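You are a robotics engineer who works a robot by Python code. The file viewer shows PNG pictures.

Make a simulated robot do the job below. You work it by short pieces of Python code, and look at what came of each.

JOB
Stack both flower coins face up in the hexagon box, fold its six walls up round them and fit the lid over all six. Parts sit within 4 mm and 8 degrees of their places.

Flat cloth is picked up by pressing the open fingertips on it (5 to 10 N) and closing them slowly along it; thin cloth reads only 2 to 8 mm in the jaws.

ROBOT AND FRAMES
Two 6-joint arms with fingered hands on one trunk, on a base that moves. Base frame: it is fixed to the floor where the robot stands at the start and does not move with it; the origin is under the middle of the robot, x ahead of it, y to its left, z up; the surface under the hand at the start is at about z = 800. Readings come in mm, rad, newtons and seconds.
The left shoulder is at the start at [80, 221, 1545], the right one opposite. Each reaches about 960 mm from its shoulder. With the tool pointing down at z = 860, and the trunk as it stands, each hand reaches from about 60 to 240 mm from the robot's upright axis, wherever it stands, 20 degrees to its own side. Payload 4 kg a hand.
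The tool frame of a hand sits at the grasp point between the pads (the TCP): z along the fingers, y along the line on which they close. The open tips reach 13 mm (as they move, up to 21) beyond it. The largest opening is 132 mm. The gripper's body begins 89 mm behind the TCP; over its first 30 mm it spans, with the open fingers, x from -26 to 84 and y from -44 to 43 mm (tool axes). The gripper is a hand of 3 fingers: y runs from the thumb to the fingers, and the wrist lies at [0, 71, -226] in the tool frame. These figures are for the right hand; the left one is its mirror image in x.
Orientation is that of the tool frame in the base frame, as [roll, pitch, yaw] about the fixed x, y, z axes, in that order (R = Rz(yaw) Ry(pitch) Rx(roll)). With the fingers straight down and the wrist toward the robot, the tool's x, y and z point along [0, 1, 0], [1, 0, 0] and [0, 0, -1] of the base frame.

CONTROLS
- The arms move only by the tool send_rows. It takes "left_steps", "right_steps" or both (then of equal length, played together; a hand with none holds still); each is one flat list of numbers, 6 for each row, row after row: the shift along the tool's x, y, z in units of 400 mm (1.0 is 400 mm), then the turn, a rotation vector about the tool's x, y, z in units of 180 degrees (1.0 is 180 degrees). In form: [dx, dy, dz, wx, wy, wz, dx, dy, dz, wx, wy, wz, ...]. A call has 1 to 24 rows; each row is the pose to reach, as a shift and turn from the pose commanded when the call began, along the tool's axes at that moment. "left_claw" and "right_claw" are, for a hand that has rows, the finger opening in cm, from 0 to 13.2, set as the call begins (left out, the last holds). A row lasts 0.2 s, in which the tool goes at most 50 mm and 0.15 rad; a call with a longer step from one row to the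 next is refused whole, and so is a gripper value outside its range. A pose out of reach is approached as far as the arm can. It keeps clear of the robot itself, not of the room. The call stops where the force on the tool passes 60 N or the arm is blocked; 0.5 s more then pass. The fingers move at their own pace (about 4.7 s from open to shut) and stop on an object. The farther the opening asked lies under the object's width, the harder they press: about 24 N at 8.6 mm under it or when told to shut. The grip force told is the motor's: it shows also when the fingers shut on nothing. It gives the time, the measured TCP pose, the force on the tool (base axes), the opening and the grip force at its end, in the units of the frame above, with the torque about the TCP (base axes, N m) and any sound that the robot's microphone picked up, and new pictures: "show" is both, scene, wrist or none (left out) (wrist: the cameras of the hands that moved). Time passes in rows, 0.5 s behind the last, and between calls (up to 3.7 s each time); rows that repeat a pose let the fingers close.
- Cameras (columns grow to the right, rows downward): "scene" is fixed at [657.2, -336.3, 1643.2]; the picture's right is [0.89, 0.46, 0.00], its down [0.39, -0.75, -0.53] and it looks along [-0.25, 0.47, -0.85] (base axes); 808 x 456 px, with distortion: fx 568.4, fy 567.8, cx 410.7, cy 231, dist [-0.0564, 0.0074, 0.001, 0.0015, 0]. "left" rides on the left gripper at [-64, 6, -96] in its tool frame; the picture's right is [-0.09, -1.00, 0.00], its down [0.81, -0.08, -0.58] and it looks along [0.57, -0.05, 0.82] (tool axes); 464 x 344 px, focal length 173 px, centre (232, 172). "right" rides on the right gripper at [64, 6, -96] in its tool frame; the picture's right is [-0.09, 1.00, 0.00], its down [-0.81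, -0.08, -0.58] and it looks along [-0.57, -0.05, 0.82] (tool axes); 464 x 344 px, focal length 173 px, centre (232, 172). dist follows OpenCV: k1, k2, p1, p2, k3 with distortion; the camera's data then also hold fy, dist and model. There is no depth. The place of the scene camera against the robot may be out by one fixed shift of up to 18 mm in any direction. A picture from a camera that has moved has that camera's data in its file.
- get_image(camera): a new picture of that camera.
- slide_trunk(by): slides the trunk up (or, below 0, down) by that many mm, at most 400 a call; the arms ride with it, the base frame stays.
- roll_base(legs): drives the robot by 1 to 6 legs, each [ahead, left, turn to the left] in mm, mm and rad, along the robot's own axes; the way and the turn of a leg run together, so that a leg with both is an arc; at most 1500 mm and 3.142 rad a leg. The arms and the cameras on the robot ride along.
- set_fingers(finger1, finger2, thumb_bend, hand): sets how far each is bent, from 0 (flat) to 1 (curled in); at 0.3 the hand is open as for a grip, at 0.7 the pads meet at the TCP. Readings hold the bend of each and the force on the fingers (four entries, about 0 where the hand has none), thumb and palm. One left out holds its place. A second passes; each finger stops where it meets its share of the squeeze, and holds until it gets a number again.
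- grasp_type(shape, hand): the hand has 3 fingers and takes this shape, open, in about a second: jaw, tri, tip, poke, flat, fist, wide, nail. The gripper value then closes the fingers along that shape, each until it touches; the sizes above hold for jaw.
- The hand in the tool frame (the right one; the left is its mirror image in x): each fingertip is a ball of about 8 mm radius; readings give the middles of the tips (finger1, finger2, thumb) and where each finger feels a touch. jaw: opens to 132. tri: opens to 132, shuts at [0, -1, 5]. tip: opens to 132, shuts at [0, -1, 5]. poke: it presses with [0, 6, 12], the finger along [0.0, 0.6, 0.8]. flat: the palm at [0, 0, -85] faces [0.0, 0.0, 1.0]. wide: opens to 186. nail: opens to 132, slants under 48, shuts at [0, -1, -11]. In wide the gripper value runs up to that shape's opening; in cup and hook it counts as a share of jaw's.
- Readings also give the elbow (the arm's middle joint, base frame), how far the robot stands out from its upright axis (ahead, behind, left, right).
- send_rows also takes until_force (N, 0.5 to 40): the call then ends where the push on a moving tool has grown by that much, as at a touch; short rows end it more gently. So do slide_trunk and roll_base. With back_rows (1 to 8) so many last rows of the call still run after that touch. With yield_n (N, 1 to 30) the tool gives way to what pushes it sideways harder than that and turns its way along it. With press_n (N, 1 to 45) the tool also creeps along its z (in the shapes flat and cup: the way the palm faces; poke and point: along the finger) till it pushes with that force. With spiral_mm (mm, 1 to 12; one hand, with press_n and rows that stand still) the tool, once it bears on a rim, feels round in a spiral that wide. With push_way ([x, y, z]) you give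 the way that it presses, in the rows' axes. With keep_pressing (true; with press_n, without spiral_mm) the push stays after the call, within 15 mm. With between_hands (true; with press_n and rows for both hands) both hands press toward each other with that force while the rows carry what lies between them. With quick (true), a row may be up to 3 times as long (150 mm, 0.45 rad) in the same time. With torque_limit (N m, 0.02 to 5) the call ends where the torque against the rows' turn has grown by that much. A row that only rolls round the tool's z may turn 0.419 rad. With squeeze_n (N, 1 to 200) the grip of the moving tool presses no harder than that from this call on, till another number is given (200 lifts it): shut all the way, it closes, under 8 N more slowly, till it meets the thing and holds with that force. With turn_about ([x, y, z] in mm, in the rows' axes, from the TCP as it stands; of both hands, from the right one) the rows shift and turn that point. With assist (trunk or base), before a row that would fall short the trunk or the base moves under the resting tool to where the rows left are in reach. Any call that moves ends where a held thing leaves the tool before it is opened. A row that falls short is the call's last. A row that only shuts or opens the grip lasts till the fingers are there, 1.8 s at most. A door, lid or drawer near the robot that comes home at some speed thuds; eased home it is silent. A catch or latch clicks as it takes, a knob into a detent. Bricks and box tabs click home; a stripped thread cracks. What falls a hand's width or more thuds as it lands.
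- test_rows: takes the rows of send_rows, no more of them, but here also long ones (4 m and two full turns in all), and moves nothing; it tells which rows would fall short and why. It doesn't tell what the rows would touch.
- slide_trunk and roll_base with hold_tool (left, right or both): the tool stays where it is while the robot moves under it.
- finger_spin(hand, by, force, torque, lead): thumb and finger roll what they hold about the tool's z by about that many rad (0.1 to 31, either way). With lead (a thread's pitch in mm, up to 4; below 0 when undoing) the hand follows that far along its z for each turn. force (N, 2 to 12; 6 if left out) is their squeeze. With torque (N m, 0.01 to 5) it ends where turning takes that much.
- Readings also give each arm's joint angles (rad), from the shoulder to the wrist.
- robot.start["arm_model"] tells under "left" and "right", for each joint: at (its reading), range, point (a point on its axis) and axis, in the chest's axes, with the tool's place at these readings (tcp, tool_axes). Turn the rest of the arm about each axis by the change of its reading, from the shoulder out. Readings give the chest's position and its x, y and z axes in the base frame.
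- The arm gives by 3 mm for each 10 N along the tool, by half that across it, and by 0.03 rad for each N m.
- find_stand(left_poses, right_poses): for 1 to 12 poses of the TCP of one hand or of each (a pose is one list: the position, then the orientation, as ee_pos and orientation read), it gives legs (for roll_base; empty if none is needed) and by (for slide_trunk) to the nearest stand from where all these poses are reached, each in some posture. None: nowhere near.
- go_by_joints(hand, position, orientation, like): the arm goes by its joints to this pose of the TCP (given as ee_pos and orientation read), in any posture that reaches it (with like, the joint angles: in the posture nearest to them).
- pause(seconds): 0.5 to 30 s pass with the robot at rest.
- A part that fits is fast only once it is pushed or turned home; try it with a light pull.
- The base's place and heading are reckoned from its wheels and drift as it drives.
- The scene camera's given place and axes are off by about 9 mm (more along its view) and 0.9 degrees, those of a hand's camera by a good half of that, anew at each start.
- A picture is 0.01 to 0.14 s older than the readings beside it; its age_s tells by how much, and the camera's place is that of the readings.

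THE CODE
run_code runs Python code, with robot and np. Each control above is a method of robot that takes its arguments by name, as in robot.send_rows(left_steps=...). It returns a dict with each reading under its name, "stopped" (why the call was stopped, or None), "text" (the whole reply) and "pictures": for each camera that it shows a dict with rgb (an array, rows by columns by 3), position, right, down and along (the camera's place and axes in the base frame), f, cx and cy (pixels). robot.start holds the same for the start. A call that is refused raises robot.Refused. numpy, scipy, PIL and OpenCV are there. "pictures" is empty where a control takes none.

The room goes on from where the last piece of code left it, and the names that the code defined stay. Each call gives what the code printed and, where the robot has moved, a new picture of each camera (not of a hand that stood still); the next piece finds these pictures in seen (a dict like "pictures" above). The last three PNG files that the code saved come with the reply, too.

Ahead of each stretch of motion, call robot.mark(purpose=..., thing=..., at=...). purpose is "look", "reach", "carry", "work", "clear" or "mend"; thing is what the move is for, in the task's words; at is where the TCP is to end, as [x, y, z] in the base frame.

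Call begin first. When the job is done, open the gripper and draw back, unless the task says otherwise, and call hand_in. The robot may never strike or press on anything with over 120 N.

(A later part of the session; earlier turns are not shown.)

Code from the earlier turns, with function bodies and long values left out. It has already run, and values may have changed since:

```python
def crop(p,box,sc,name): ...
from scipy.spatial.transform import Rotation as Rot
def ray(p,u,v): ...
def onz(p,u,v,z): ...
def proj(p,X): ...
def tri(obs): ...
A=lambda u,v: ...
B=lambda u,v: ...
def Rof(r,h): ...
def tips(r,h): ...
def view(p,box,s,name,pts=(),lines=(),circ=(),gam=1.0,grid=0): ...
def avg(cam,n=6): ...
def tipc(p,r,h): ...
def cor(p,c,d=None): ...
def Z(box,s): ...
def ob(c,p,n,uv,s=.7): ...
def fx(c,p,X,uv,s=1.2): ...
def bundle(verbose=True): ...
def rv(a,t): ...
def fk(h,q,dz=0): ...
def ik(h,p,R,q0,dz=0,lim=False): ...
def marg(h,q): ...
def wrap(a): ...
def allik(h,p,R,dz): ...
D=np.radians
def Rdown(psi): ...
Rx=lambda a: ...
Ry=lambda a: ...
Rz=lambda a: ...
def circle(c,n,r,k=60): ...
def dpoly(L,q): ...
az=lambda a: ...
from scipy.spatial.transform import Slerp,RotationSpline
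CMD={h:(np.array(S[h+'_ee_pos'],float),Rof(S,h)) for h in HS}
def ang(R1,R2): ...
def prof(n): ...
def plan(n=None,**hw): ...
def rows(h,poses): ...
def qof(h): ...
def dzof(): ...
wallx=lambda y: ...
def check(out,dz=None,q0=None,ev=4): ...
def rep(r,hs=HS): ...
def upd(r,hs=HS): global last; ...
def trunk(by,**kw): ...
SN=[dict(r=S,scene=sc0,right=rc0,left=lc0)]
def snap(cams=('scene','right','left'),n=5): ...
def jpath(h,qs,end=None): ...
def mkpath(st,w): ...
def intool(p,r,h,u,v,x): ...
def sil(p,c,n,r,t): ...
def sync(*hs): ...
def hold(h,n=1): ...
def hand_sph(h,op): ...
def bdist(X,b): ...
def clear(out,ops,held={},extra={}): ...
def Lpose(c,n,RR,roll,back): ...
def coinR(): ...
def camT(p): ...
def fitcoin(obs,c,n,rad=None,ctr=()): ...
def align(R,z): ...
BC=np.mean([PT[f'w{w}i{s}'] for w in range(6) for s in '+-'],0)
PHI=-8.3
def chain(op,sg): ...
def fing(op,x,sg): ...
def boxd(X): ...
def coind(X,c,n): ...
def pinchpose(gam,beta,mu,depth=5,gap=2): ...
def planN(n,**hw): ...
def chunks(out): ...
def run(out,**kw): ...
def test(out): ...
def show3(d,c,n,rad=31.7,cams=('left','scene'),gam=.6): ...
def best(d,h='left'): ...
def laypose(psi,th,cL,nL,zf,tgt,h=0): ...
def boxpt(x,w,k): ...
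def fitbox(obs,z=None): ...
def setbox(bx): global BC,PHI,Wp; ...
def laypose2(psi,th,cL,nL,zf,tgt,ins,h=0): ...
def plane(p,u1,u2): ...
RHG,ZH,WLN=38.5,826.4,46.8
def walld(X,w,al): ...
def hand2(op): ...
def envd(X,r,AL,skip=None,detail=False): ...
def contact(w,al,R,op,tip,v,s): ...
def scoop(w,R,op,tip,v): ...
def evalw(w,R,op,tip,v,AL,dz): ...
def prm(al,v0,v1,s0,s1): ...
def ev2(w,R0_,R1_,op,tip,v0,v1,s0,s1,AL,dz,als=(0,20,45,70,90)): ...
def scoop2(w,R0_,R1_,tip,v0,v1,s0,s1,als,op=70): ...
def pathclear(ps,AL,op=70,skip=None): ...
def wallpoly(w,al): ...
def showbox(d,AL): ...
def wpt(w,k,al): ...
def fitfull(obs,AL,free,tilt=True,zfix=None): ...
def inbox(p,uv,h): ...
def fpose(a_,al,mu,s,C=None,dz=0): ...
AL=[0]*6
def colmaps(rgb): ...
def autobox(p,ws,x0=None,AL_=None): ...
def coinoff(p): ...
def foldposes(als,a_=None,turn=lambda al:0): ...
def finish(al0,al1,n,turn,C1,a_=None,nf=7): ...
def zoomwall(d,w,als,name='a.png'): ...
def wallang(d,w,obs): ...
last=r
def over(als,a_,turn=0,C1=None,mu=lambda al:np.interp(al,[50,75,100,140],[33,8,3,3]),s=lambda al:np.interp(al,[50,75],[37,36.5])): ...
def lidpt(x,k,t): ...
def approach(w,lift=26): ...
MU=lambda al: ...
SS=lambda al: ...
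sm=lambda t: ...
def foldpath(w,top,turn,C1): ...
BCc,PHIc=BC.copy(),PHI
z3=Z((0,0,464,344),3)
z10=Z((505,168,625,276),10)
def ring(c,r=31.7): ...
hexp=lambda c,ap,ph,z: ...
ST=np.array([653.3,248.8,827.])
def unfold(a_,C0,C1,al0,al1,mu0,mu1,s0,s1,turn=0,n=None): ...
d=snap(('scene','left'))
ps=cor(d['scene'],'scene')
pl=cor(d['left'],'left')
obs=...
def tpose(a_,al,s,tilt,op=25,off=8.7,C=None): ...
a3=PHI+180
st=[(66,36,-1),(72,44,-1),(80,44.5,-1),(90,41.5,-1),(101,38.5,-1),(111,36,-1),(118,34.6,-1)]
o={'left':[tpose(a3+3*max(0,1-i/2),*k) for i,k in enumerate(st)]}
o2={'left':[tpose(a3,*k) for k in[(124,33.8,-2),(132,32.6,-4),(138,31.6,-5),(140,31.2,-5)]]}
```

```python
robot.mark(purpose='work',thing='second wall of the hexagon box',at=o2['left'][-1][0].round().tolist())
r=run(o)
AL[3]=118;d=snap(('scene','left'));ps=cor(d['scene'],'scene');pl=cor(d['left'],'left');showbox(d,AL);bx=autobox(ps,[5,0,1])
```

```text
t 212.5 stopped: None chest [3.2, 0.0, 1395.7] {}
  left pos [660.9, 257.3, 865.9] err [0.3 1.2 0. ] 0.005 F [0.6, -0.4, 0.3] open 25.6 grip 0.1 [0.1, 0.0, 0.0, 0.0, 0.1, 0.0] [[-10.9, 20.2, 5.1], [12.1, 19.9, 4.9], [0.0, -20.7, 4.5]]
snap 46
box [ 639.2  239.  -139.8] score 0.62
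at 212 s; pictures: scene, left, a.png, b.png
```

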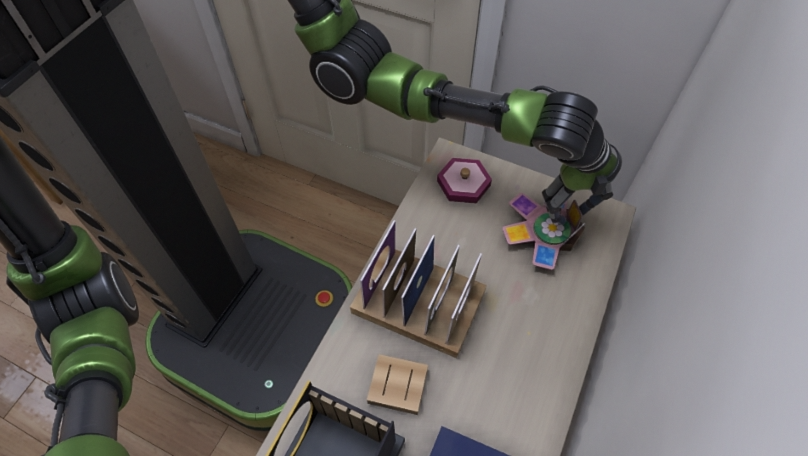

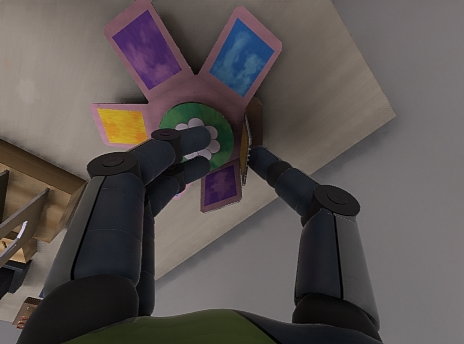

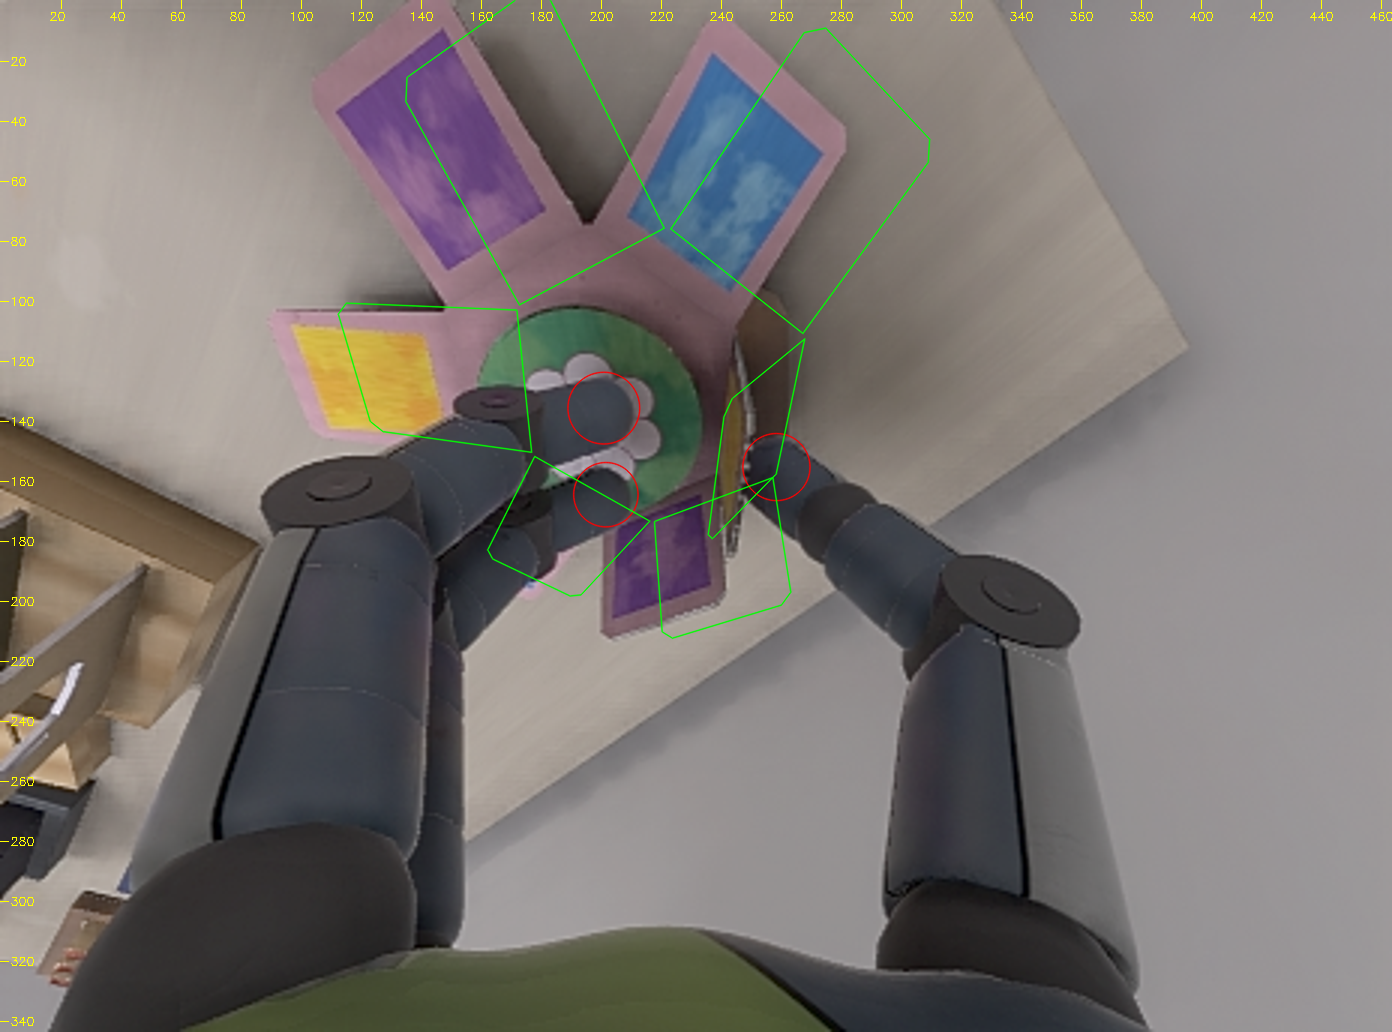

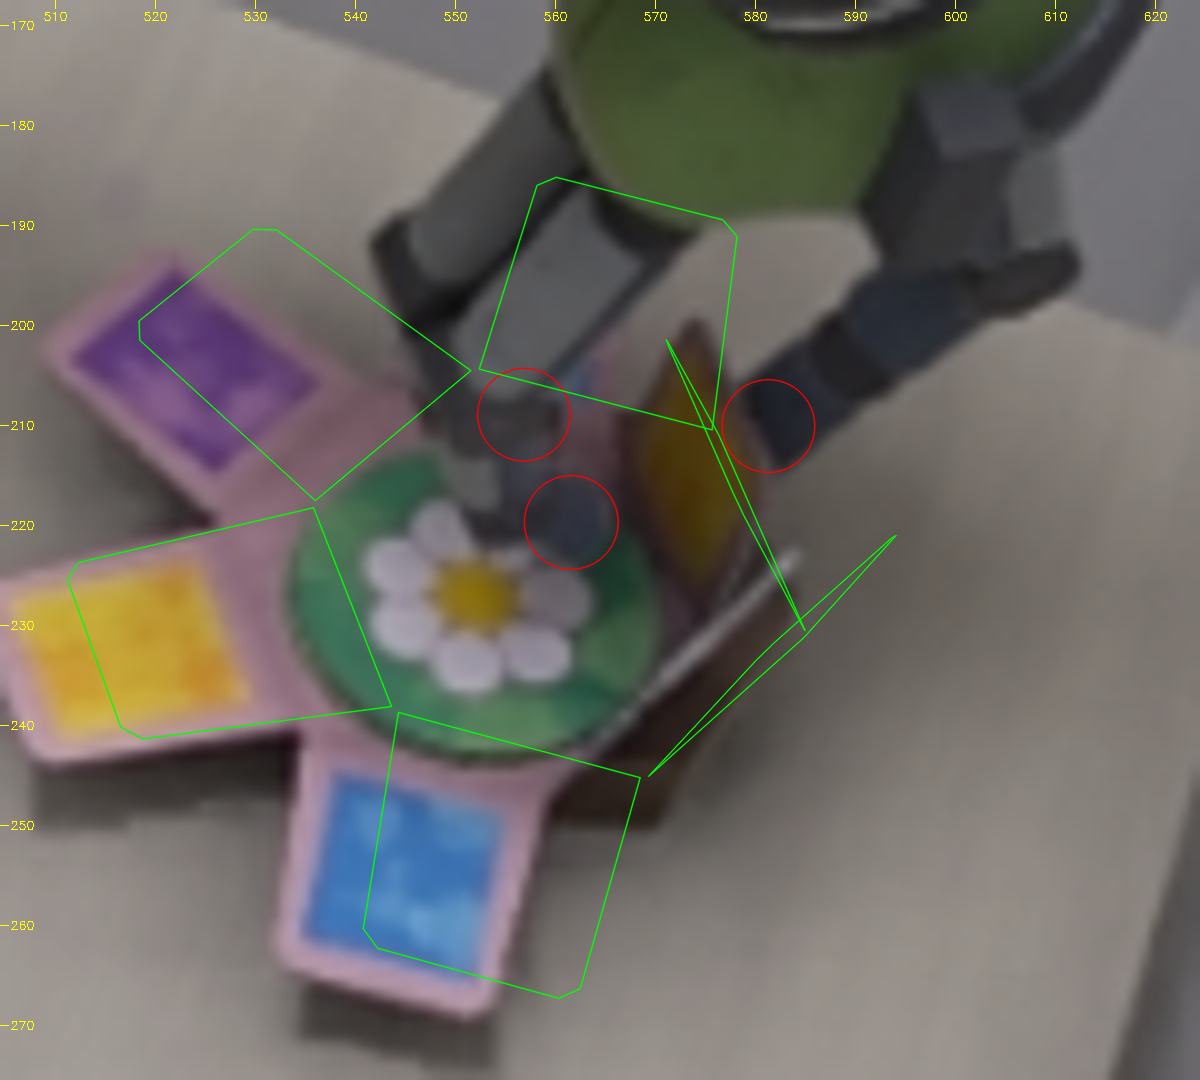

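```python
obs=[(pl,4,'i+',z3(625,215)),(pl,4,'i-',z3(731,294)),(pl,4,'o+',z3(712,51)),(pl,4,'o-',z3(824,153)),(pl,5,'i-',z3(547,209)),(pl,5,'i+',z3(449,271)),(pl,5,'o+',z3(335,111)),(pl,5,'o-',z3(444,28)),(pl,0,'i-',z3(428,334)),(pl,0,'o+',z3(327,429)),(pl,0,'o-',z3(290,323)),
(pl,2,'o+',z3(711,584)),(pl,2,'o-',z3(612,619)),(ps,1,'i-',z10(335,770)),(ps,1,'i+',z10(508,813)),(ps,1,'o-',z10(299,936)),(ps,1,'o+',z10(471,982)),(ps,0,'i-',z10(195,560)),(ps,0,'i+',z10(253,703)),(ps,0,'o+',z10(62,737)),(ps,0,'o-',z10(6,596)),
(pl,3,'t-',z3(733,555)),(ps,2,'c+',z10(798,552)),(ps,3,'t+',z10(698,320))]
(t,R_,A_),x=fitfull(obs,AL,[2,3],tilt=True)
setbox([(x[0]+bx[0])/2,(x[1]+bx[1])/2,827,(x[3]+bx[3])/2]);AL[3]=76.5;coinoff(ps)
def approach(w,first):
    a_=PHI+60*w;p0,R0=CMD['left'];Pa,Rf=fpose(a_,0,52,47);Pin=fpose(a_,0,52,33.5)[0];sl=Slerp([0,1],Rot.from_matrix([R0,Rf]))
    p1=p0+first[-1];mid=np.r_[(p1[:2]*.3+Pa[:2]*.7),p1[2]-8]
    o1=plan(left=[(p0+f,sl(.06*(i+1)/len(first)).as_matrix()) for i,f in enumerate(first)]+[(mid,sl(.62).as_matrix()),(Pa+[0,0,2],Rf)])['left']
    return o1+[(Pa+(Pin-Pa)*s+[0,0,2*max(0,1-2.5*s)],Rf) for s in prof(4)]
o={'left':approach(4,[az(a3)*12+[0,0,4],az(a3)*16+[0,0,24]])}
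print([p.round(0).tolist() for p,R in o['left']])
check(o,ev=3); clear(o,dict(left=25,right=18)); pathclear(o['left'],AL,25)
```

```text
rms 0.37 [ 639.8  238.5  828.  -139.9   -0.5    0.2   80.5   89.3]
coin offset [ 3.2 -4.9] in box [0.7 5.8] area 35.0
[[667.0, 262.0, 868.0], [673.0, 266.0, 889.0], [671.0, 272.0, 890.0], [665.0, 280.0, 889.0], [656.0, 290.0, 887.0], [647.0, 299.0, 885.0], [640.0, 307.0, 882.0], [634.0, 313.0, 876.0], [630.0, 319.0, 861.0], [626.0, 323.0, 846.0], [624.0, 325.0, 835.0], [624.0, 326.0, 832.0], [624.0, 324.0, 831.0], [625.0, 319.0, 830.0], [626.0, 314.0, 830.0], [626.0, 312.0, 830.0]]
left 0 [667. 262. 868.] [ 0.    0.44  1.31 -0.43 -1.23 -2.41] 
left 3 [665. 280. 889.] [ 0.08  0.51  1.28 -0.35 -1.4  -2.26] 
left 6 [640. 307. 882.] [ 0.21  0.51  1.26 -0.22 -1.56 -2.03] 
left 9 [626. 323. 846.] [ 0.32  0.51  1.12 -0.07 -1.59 -1.79] 
left 12 [624. 324. 831.] [ 0.34  0.52  1.06 -0.03 -1.57 -1.73] 
left 15 [626. 312. 830.] [ 0.32  0.51  1.06 -0.03 -1.57 -1.71] 
left rows 16 min margin 0.41 wall 32
{'l wall': (43, 2)}
{'w3': (0.8, 0), 'w4': (3.3, 13), 'table': (3.5, 15), 'base': (12.8, 15)}
at 212 s; pictures: none, as the robot has not moved
```

```python
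robot.mark(purpose='reach',thing='third wall of the hexagon box',at=o['left'][-1][0].round().tolist())
r=run(o)
def look(ws=None):
    global d,ps,pl
    d=snap(('scene','left'));ps=cor(d['scene'],'scene');pl=cor(d['left'],'left');showbox(d,AL)
    if ws:return autobox(ps,ws)
bx=look([5,0,1])
```

```text
t 216.1 stopped: None chest [3.3, 0.6, 1395.7] {}
  left pos [626.3, 312.9, 830.8] err [-0.   0.5  0.8] 0.004 F [0.2, -0.3, -0.6] open 25.6 grip 0.0 [0.0, 0.0, 0.0, 0.1, 0.0, 0.0] [[-10.9, 20.2, 5.1], [12.1, 19.9, 4.9], [0.0, -20.7, 4.5]]
snap 47
box [ 639.1  239.  -139.7] score 0.61
at 216 s; pictures: scene, left, a.png, b.png
```

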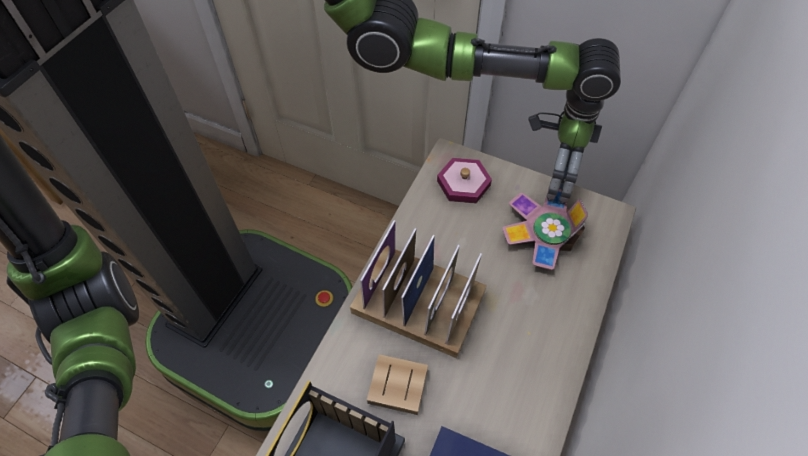

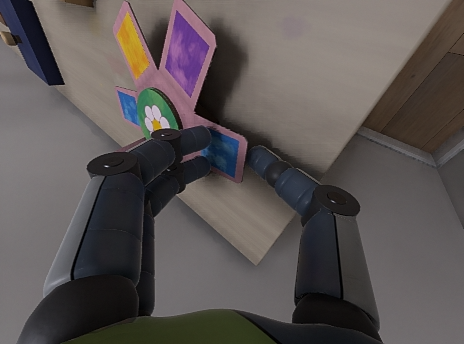

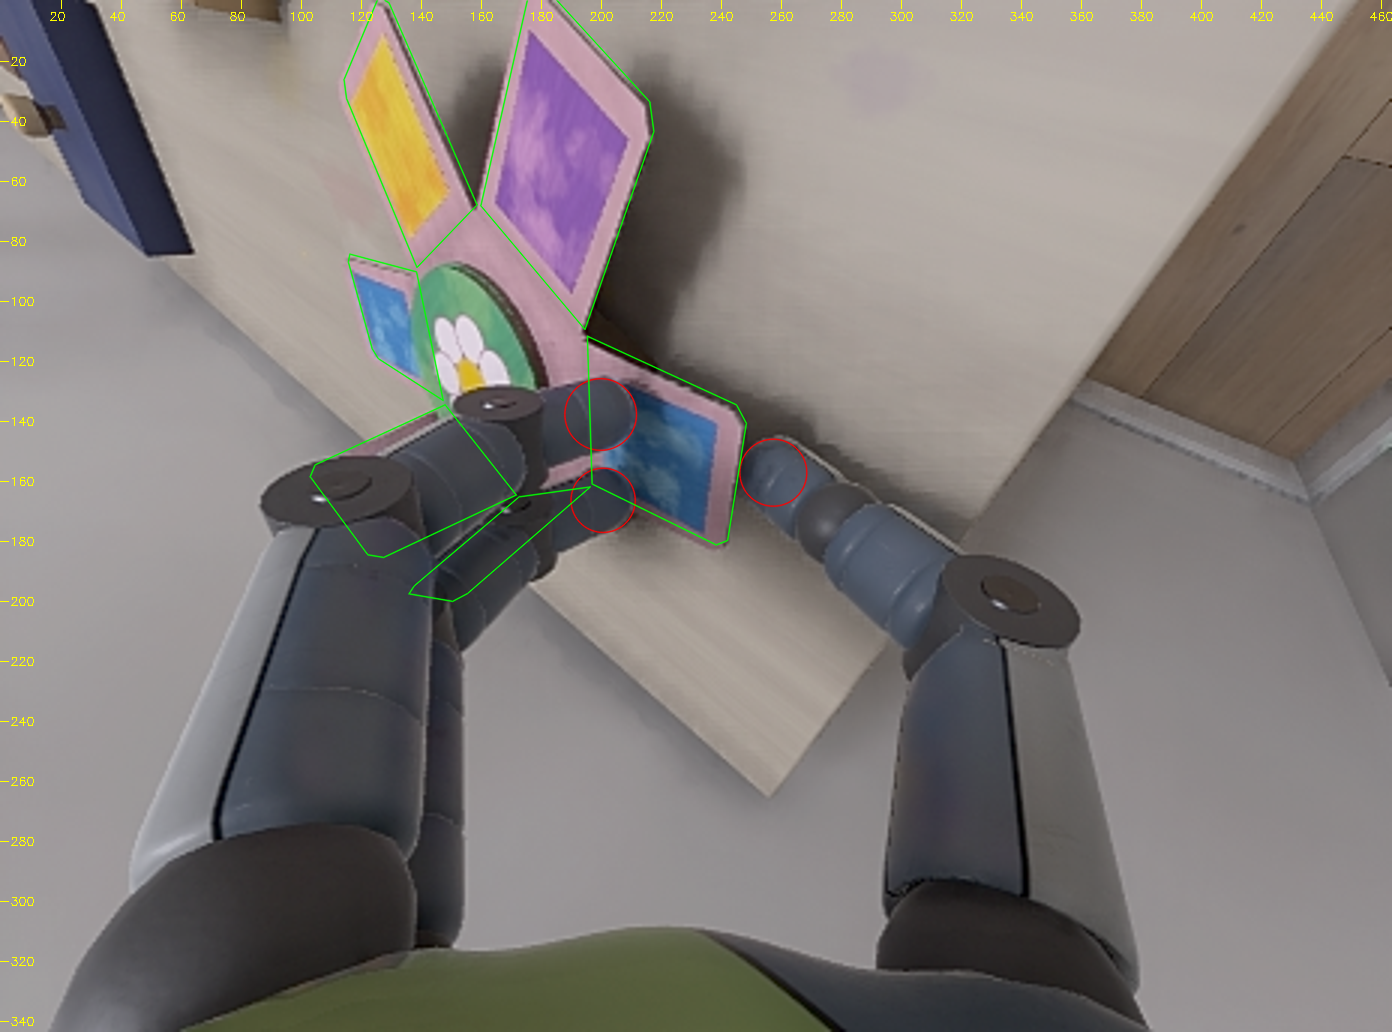

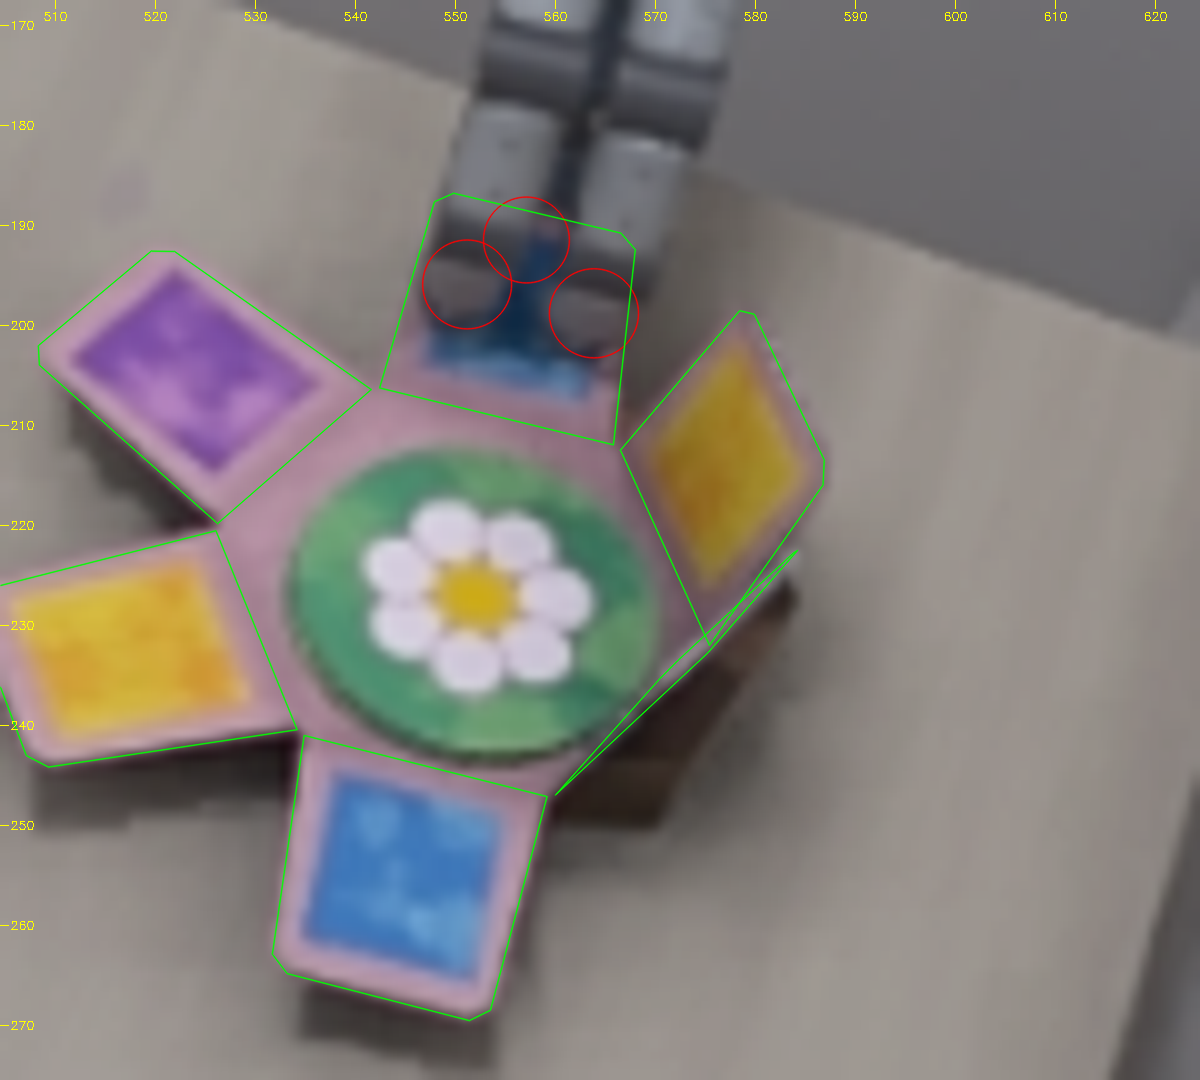

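```python
for i in range(28,len(SN)):
    q=SN[i]['r'];R=Rof(q,'left')
    print(i,q['time'],np.round(q['left_ee_pos']),'tilt %.0f'%np.degrees(np.arcsin(-R[2,1])),'op',q['left_opening'],'g',q['left_gripper_force'],q['left_finger forces'],q['left_bend'],q['left_fingertips'])
from PIL import Image
ims=[SN[i]['left']['rgb'][40:240,110:330] for i in range(30,42) if 'left' in SN[i]]
while len(ims)%4:ims.append(ims[0]*0)
M=np.vstack([np.hstack(ims[i:i+4]) for i in range(0,len(ims),4)])
Image.fromarray(((M/255.)**.6*255).astype('uint8')).resize((M.shape[1]*2,M.shape[0]*2),Image.LANCZOS).save('a.png')
```

```text
28 88.0 [632. 313. 830.] tilt -38 op 13.9 g 4.0 [2.5, 2.5, 0.0, 0.1, 1.8, 0.0] [0.66, 0.66, 0.66] [[-12.3, 15.1, 4.6], [12.0, 14.9, 4.1], [0.5, -13.6, 3.4]]
29 91.4 [636. 301. 848.] tilt -28 op 6.8 g 3.8 [0.6, 1.0, 0.1, 0.1, 1.6, 0.0] [0.69, 0.69, 0.69] [[-12.3, 11.0, 5.2], [11.8, 10.5, 4.5], [0.7, -9.0, 2.3]]
30 94.8 [639. 291. 855.] tilt -11 op 5.4 g 8.2 [2.1, 2.2, 0.1, 0.0, 4.2, 0.1] [0.7, 0.7, 0.75] [[-11.5, 9.2, 4.9], [12.3, 7.8, 3.8], [-0.4, -6.7, 1.7]]
31 97.8 [673. 277. 857.] tilt 9 op 3.1 g 8.2 [3.4, 2.1, 0.0, 0.1, 5.5, 0.0] [0.7, 0.71, 0.73] [[-11.5, 9.2, 4.9], [13.4, 6.7, 4.0], [-0.1, -6.6, 2.6]]
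32 99.0 [674. 277. 856.] tilt 9 op 17.9 g 0.2 [0.1, 0.0, 0.0, 0.1, 0.0, 0.0] [0.65, 0.65, 0.65] [[-12.2, 16.8, 5.2], [12.5, 16.0, 5.4], [-0.8, -16.8, 4.0]]
33 99.8 [674. 277. 856.] tilt 9 op 49.3 g 0.1 [0.0, 0.0, 0.0, 0.0, 0.0, 0.1] [0.55, 0.55, 0.55] [[-11.7, 33.5, 5.5], [12.3, 32.7, 5.7], [-0.4, -33.8, 3.4]]
34 102.8 [674. 277. 856.] tilt 9 op 49.8 g 0.1 [0.1, 0.0, 0.1, 0.0, 0.0, 0.1] [0.55, 0.55, 0.55] [[-11.7, 33.5, 5.5], [12.3, 32.7, 5.7], [-0.4, -33.8, 3.4]]
35 110.9 [662. 256. 857.] tilt 43 op 0.7 g 8.1 [2.6, 2.7, 0.0, 0.0, 5.1, 0.1] [0.7, 0.71, 0.72] [[-11.9, 8.0, 4.7], [12.4, 7.0, 4.7], [-0.5, -8.7, 3.1]]
36 114.3 [687. 272. 867.] tilt -7 op 18.2 g 0.0 [0.0, 0.1, 0.0, 0.0, 0.0, 0.0] [0.64, 0.65, 0.64] [[-11.7, 17.3, 4.9], [12.4, 17.2, 5.3], [0.3, -18.0, 3.7]]
37 115.2 [687. 272. 867.] tilt -7 op 40.6 g 0.0 [0.0, 0.0, 0.1, 0.0, 0.0, 0.1] [0.57, 0.57, 0.58] [[-10.9, 28.8, 5.4], [12.1, 28.1, 4.4], [0.5, -30.2, 4.1]]
38 120.1 [660. 254. 858.] tilt 44 op 0.0 g 8.4 [3.3, 3.7, 0.1, 0.0, 6.9, 0.0] [0.69, 0.69, 0.7] [[-12.0, 9.5, 6.2], [12.2, 9.1, 4.7], [0.4, -4.8, 4.1]]
39 140.1 [660. 254. 858.] tilt 44 op 0.0 g 8.2 [3.2, 4.0, 0.1, 0.0, 7.4, 0.0] [0.69, 0.7, 0.7] [[-12.0, 9.5, 6.2], [12.2, 9.1, 4.7], [0.4, -4.8, 4.1]]
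40 143.7 [683. 268. 867.] tilt 0 op 44.3 g 0.0 [0.0, 0.0, 0.0, 0.1, 0.0, 0.0] [0.56, 0.56, 0.57] [[-11.3, 30.8, 5.0], [11.3, 30.9, 5.1], [-0.2, -30.4, 4.0]]
41 147.3 [645. 321. 830.] tilt -38 op 24.7 g 0.0 [0.0, 0.0, 0.0, 0.0, 0.1, 0.0] [0.62, 0.62, 0.63] [[-11.9, 21.1, 6.0], [12.3, 21.7, 5.7], [0.0, -22.2, 4.3]]
42 147.3 [645. 321. 830.] tilt -38 op 24.7 g 0.0 [0.0, 0.0, 0.0, 0.0, 0.1, 0.0] [0.62, 0.62, 0.63] [[-11.9, 21.1, 6.0], [12.3, 21.7, 5.7], [0.0, -22.2, 4.3]]
43 152.3 [654. 264. 856.] tilt 35 op 7.6 g 8.4 [1.7, 1.4, 0.0, 0.0, 3.1, 0.0] [0.69, 0.7, 0.76] [[-11.3, 10.8, 3.6], [11.9, 9.0, 4.2], [0.2, -6.4, 2.4]]
44 207.3 [654. 264. 856.] tilt 35 op 0.6 g 8.0 [3.3, 2.5, 0.0, 0.1, 5.8, 0.1] [0.7, 0.69, 0.72] [[-12.3, 8.5, 5.1], [12.9, 9.9, 5.2], [0.0, -4.6, 2.7]]
45 210.7 [684. 276. 859.] tilt -1 op 25.1 g 0.1 [0.0, 0.1, 0.0, 0.0, 0.0, 0.0] [0.63, 0.63, 0.62] [[-10.9, 20.2, 5.1], [12.1, 19.9, 4.9], [0.0, -20.7, 4.5]]
46 212.5 [661. 257. 866.] tilt -1 op 25.6 g 0.1 [0.1, 0.0, 0.0, 0.0, 0.1, 0.0] [0.63, 0.63, 0.62] [[-10.9, 20.2, 5.1], [12.1, 19.9, 4.9], [0.0, -20.7, 4.5]]
47 216.1 [626. 313. 831.] tilt -38 op 25.6 g 0.0 [0.0, 0.0, 0.0, 0.1, 0.0, 0.0] [0.63, 0.63, 0.62] [[-10.9, 20.2, 5.1], [12.1, 19.9, 4.9], [0.0, -20.7, 4.5]]
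at 216 s; pictures: a.png
```

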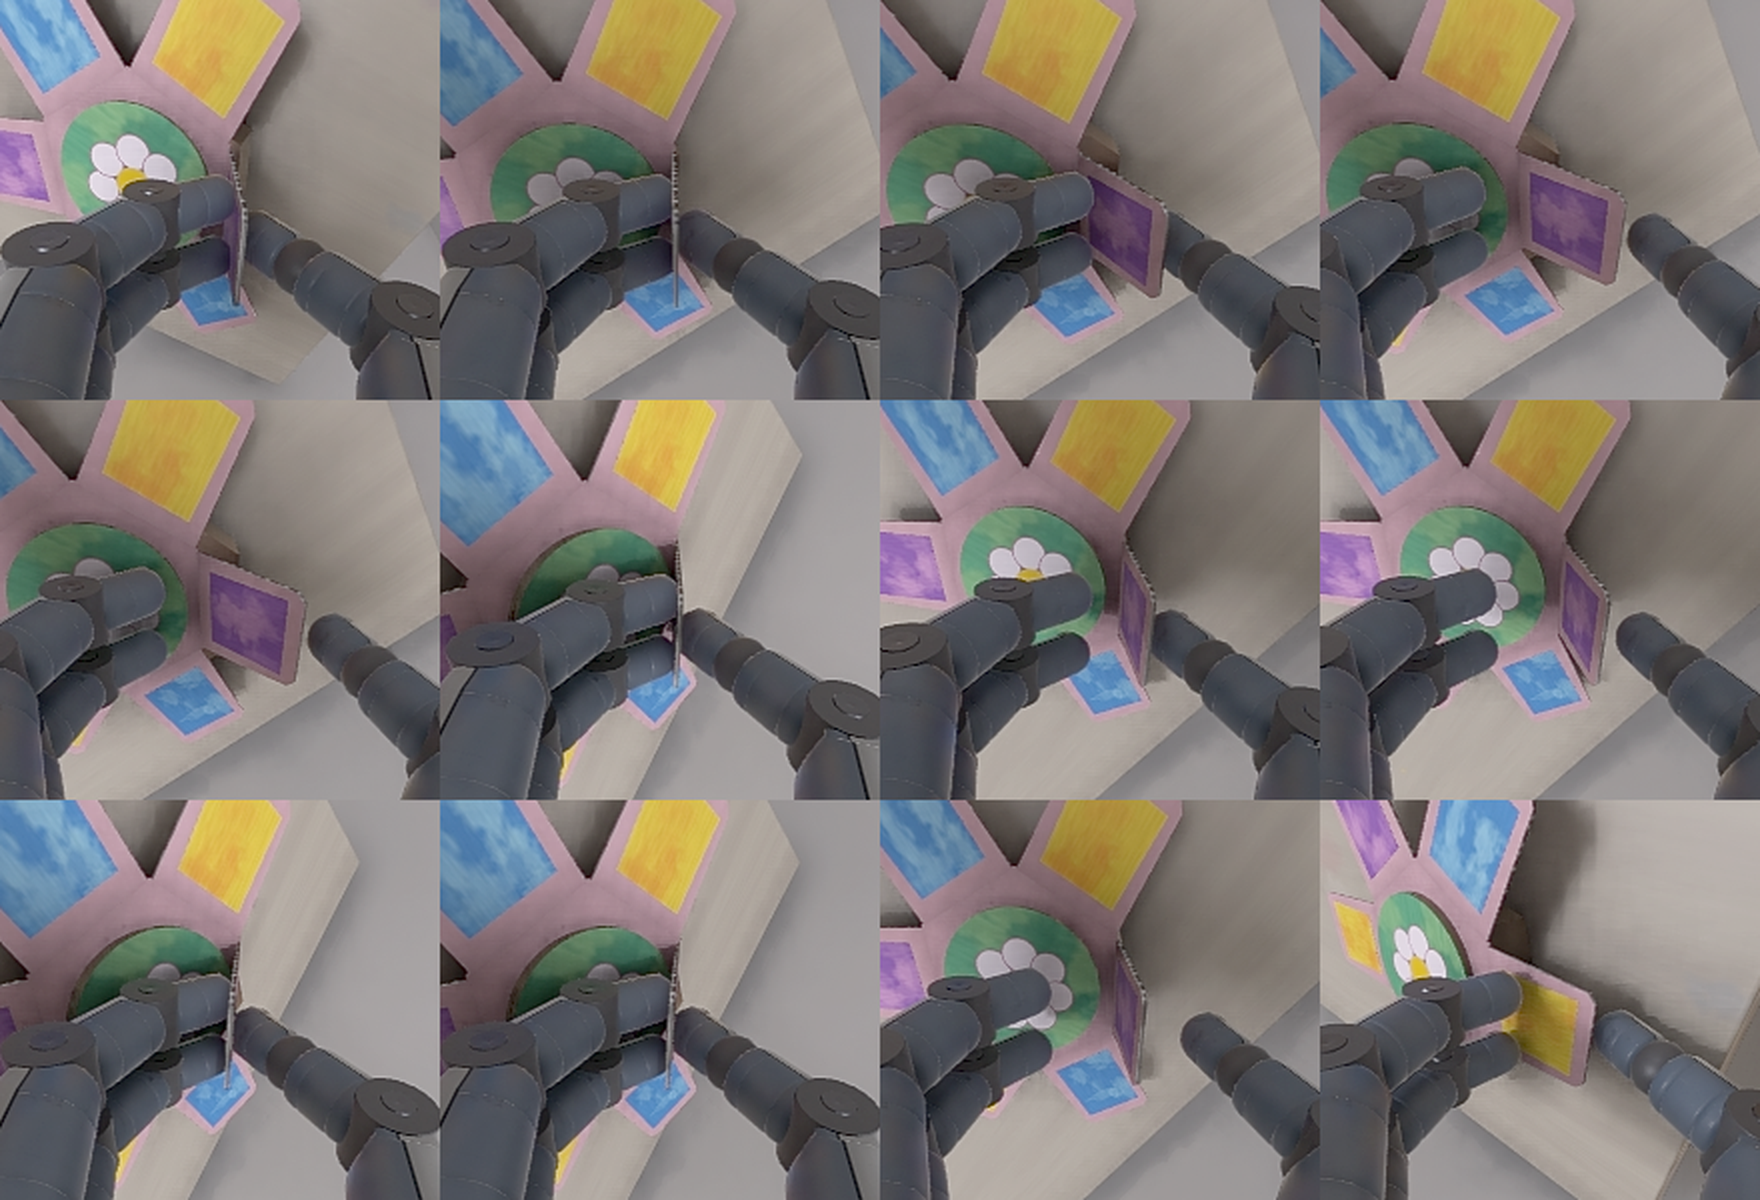

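```python
a4=PHI+240
o={'left':[CMD['left']]*3+[fpose(a4,al,MU(al),SS(al)) for al in(1,4,9,15,22,29,36,43,49,52)]}
robot.mark(purpose='work',thing='third wall of the hexagon box',at=fpose(a4-58,118,0,29,ST)[0].round().tolist())
r=run(o,left_claw=0,squeeze_n=10)
AL[4]=52;bx=look([5,0,1]);print(last['left_bend'])
```

```text
t 219.9 stopped: None chest [3.1, 0.2, 1395.7] {}
  left pos [629.2, 296.7, 854.4] err [0.  0.2 0.2] 0.005 F [-0.1, 0.7, 1.6] open 7.3 grip 9.9 [2.4, 2.7, 0.0, 0.0, 4.9, 0.0] [[-11.6, 9.4, 3.7], [12.2, 8.6, 3.4], [0.0, -6.4, 0.3]]
snap 48
box [ 640.4  239.8 -138.4] score 0.62
[0.7, 0.7, 0.69]
at 220 s; pictures: scene, left, a.png, b.png
```

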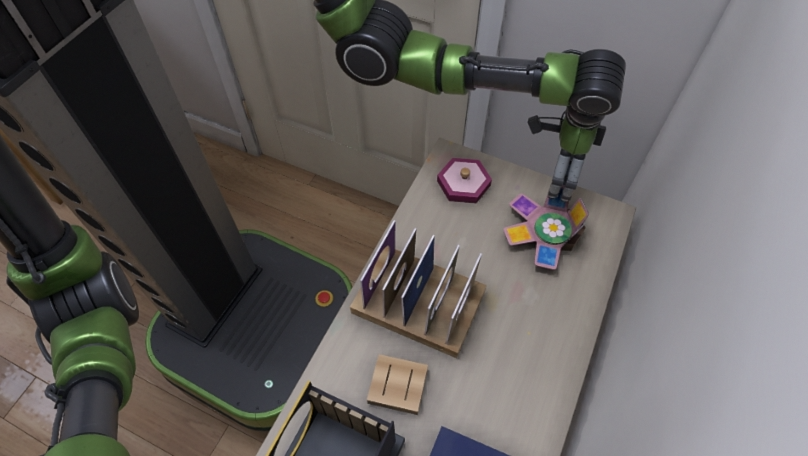

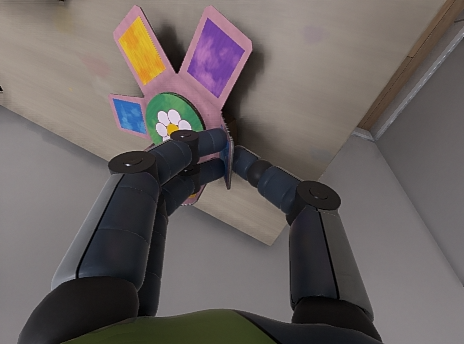

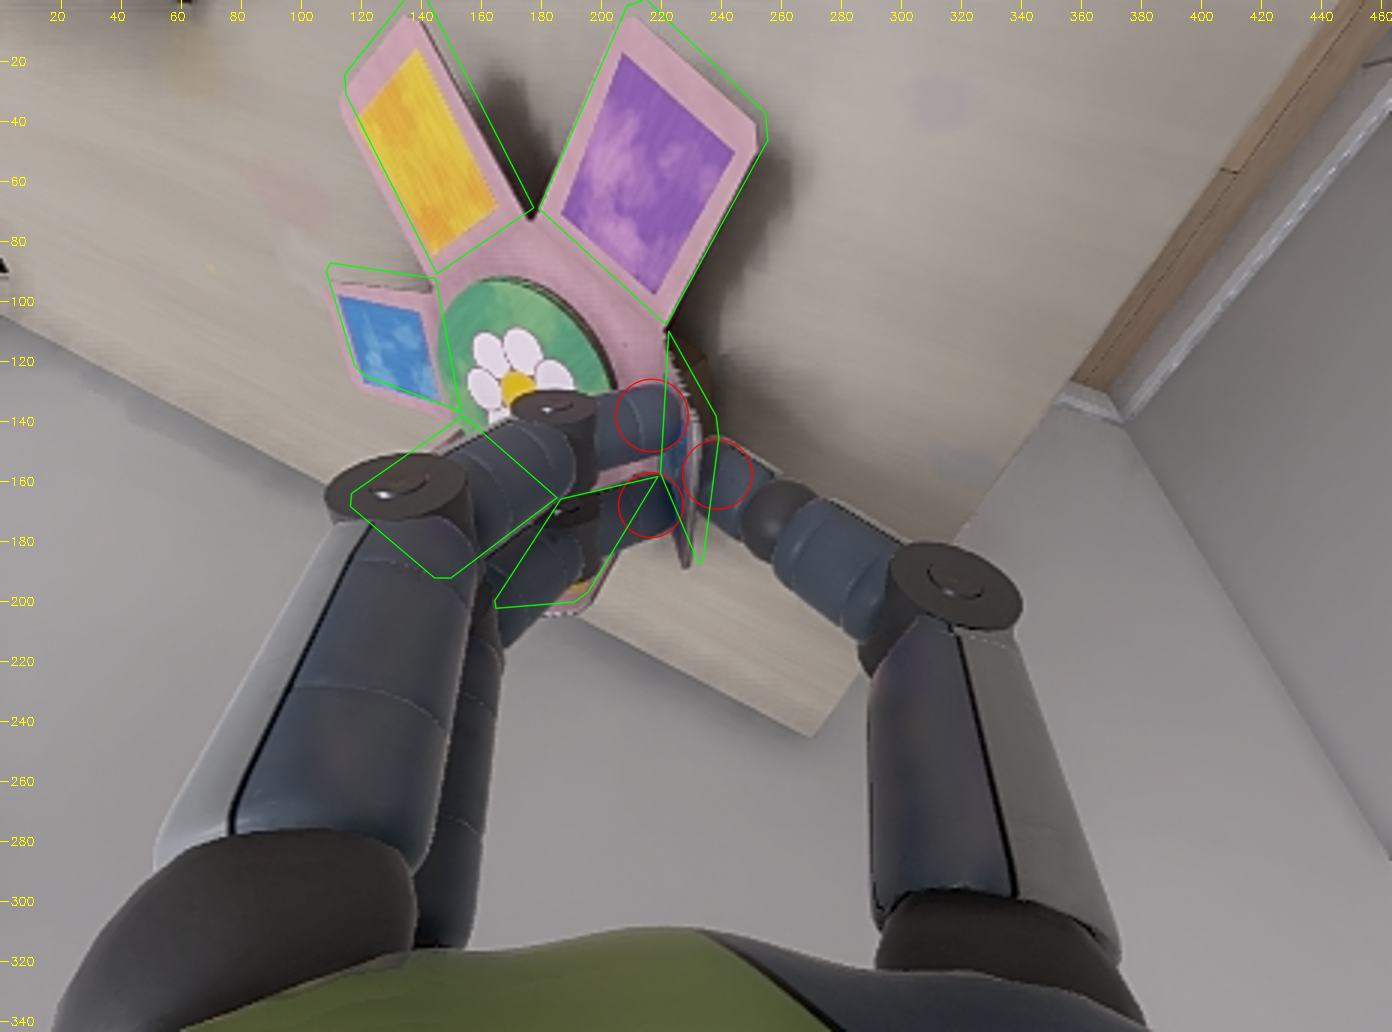

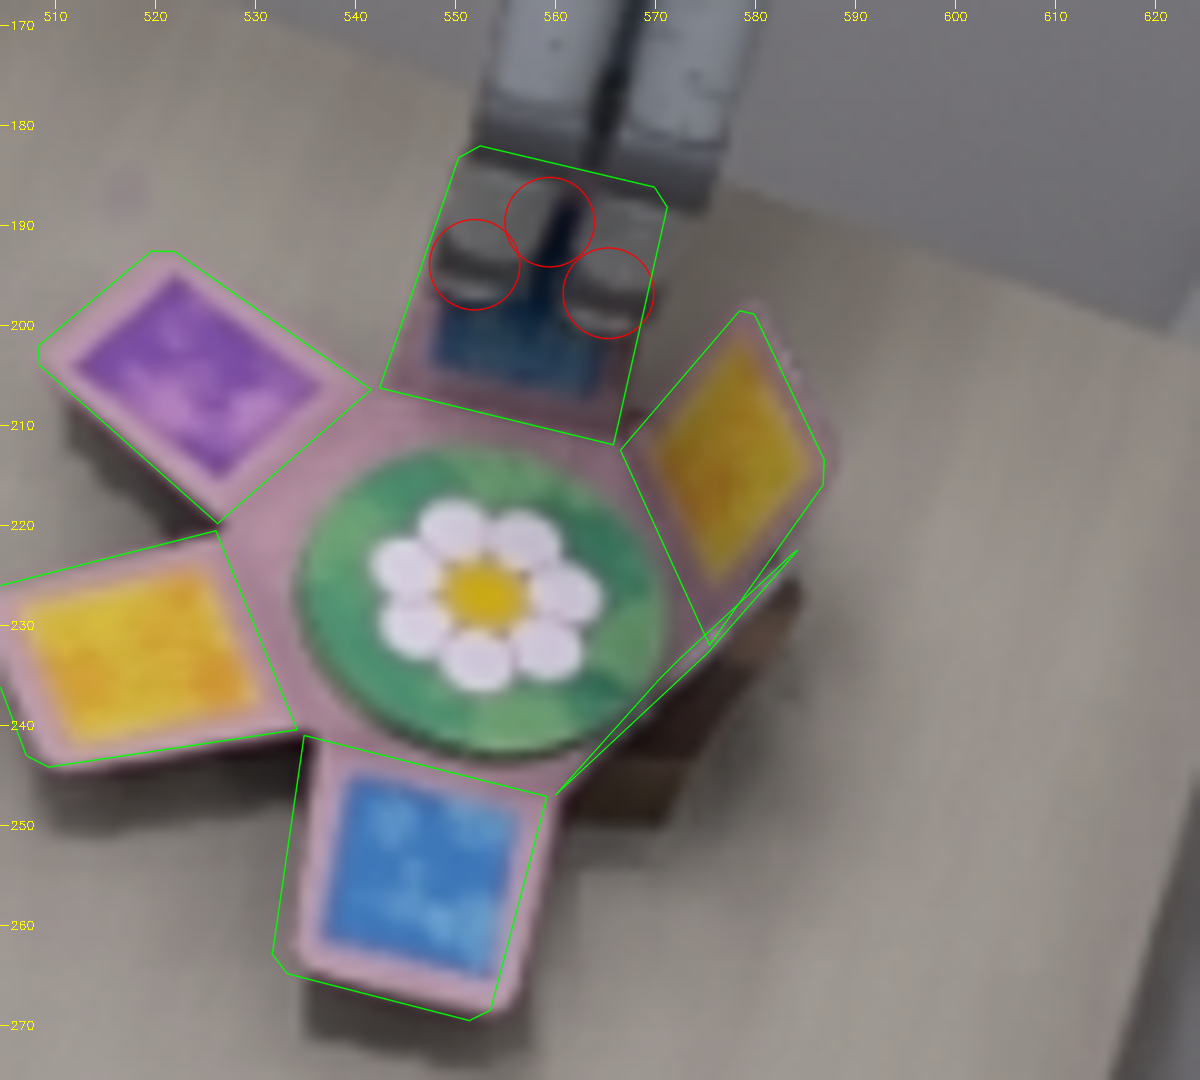

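```python
def param(P,maxd=9,maxa=.14):
    U=np.linspace(0,1,301);Q=[P(u) for u in U];L=np.r_[0,np.cumsum([max(ang(a[1],b[1])/maxa,np.linalg.norm(a[0]-b[0])/maxd)+1e-6 for a,b in zip(Q,Q[1:])])]
    n=2
    while np.diff(np.r_[0,prof(n)]).max()*L[-1]>1.03:n+=1
    return [P(np.interp(s*L[-1],L,U)) for s in prof(n)]
C0=BC.copy();C1=ST-[.8,.3,0];turn=-58
def P(u):
    al=52+68*u;t=sm(u);return fpose(a4+turn*t,al,MU(al),SS(al)-.7*u,C0+(C1-C0)*t)
o={'left':param(P)};o['left']+=[o['left'][-1]]*9
o2={'left':param(lambda u:fpose(a4+turn,120-42*u,3+4*u,28.8-.5*u,C1))}
check({'left':o['left']+o2['left']},ev=30);clear({'left':o['left']+o2['left']},dict(left=25,right=18))
r=run(o,squeeze_n=12)
setbox([ST[0],ST[1],827,PHI+turn]);AL[4]=120;dm=snap(('scene','left'),n=2)
if not r['stopped']:
    r=run(o2)
    robot.mark(purpose='clear',thing='third wall of the hexagon box',at=o2['left'][-1][0].round().tolist())
    r=run(hold('left',1),left_claw=2.5);AL[4]=66
bx=look([5,0,1]);coinoff(ps)
p_=cor(dm['left'],'left');view(p_,(0,0,464,344),2,'c.png',lines=[proj(p_,wallpoly(w,120 if w==4 else AL[w])) for w in range(6)],gam=.6,grid=50)
```

```text
left 0 [629. 296. 855.] [ 0.17  0.49  1.21 -0.32 -1.7  -1.61] 
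left 29 [686. 279. 859.] [ 0.04  0.54  1.14 -0.4  -1.21 -2.39] 
left rows 30 min margin 0.31 wall 19
{'l plates': (38, 22), 'l wall': (30, 29)}
t 225.7 stopped: None chest [2.9, -0.2, 1395.7] {}
  left pos [668.5, 263.1, 855.5] err [-0.   0.1  0.3] 0.003 F [0.3, 0.5, 0.6] open 5.1 grip 11.6 [3.8, 3.7, 0.0, 0.0, 7.6, 0.1] [[-11.6, 7.9, 4.5], [12.6, 7.5, 4.8], [0.6, -6.9, 0.5]]
snap 49
t 227.6 stopped: None chest [2.4, -1.2, 1394.8] {}
  left pos [685.5, 278.3, 860.6] err [-0.2 -0.3  1.9] 0.003 F [0.1, 1.0, 3.4] open 5.1 grip 11.8 [4.2, 4.2, 0.1, 0.0, 8.2, 0.0] [[-11.6, 7.9, 4.5], [12.6, 7.5, 4.8], [0.6, -6.9, 0.5]]
t 228.9 stopped: None chest [4.3, -0.8, 1394.9] {}
  left pos [686.8, 278.7, 857.8] err [ 1.1  0.1 -0.9] 0.005 F [0.5, -0.2, -0.1] open 24.8 grip 0.0 [0.0, 0.0, 0.0, 0.1, 0.1, 0.1] [[-12.6, 20.5, 5.4], [12.0, 20.1, 4.9], [0.5, -20.9, 4.6]]
snap 50
box [ 657.8  252.1 -197.1] score 0.47
coin offset [ 2. -4.] in box [-3.1  3.1] area 35.0
at 229 s; pictures: scene, left, a.png, b.png, c.png
```

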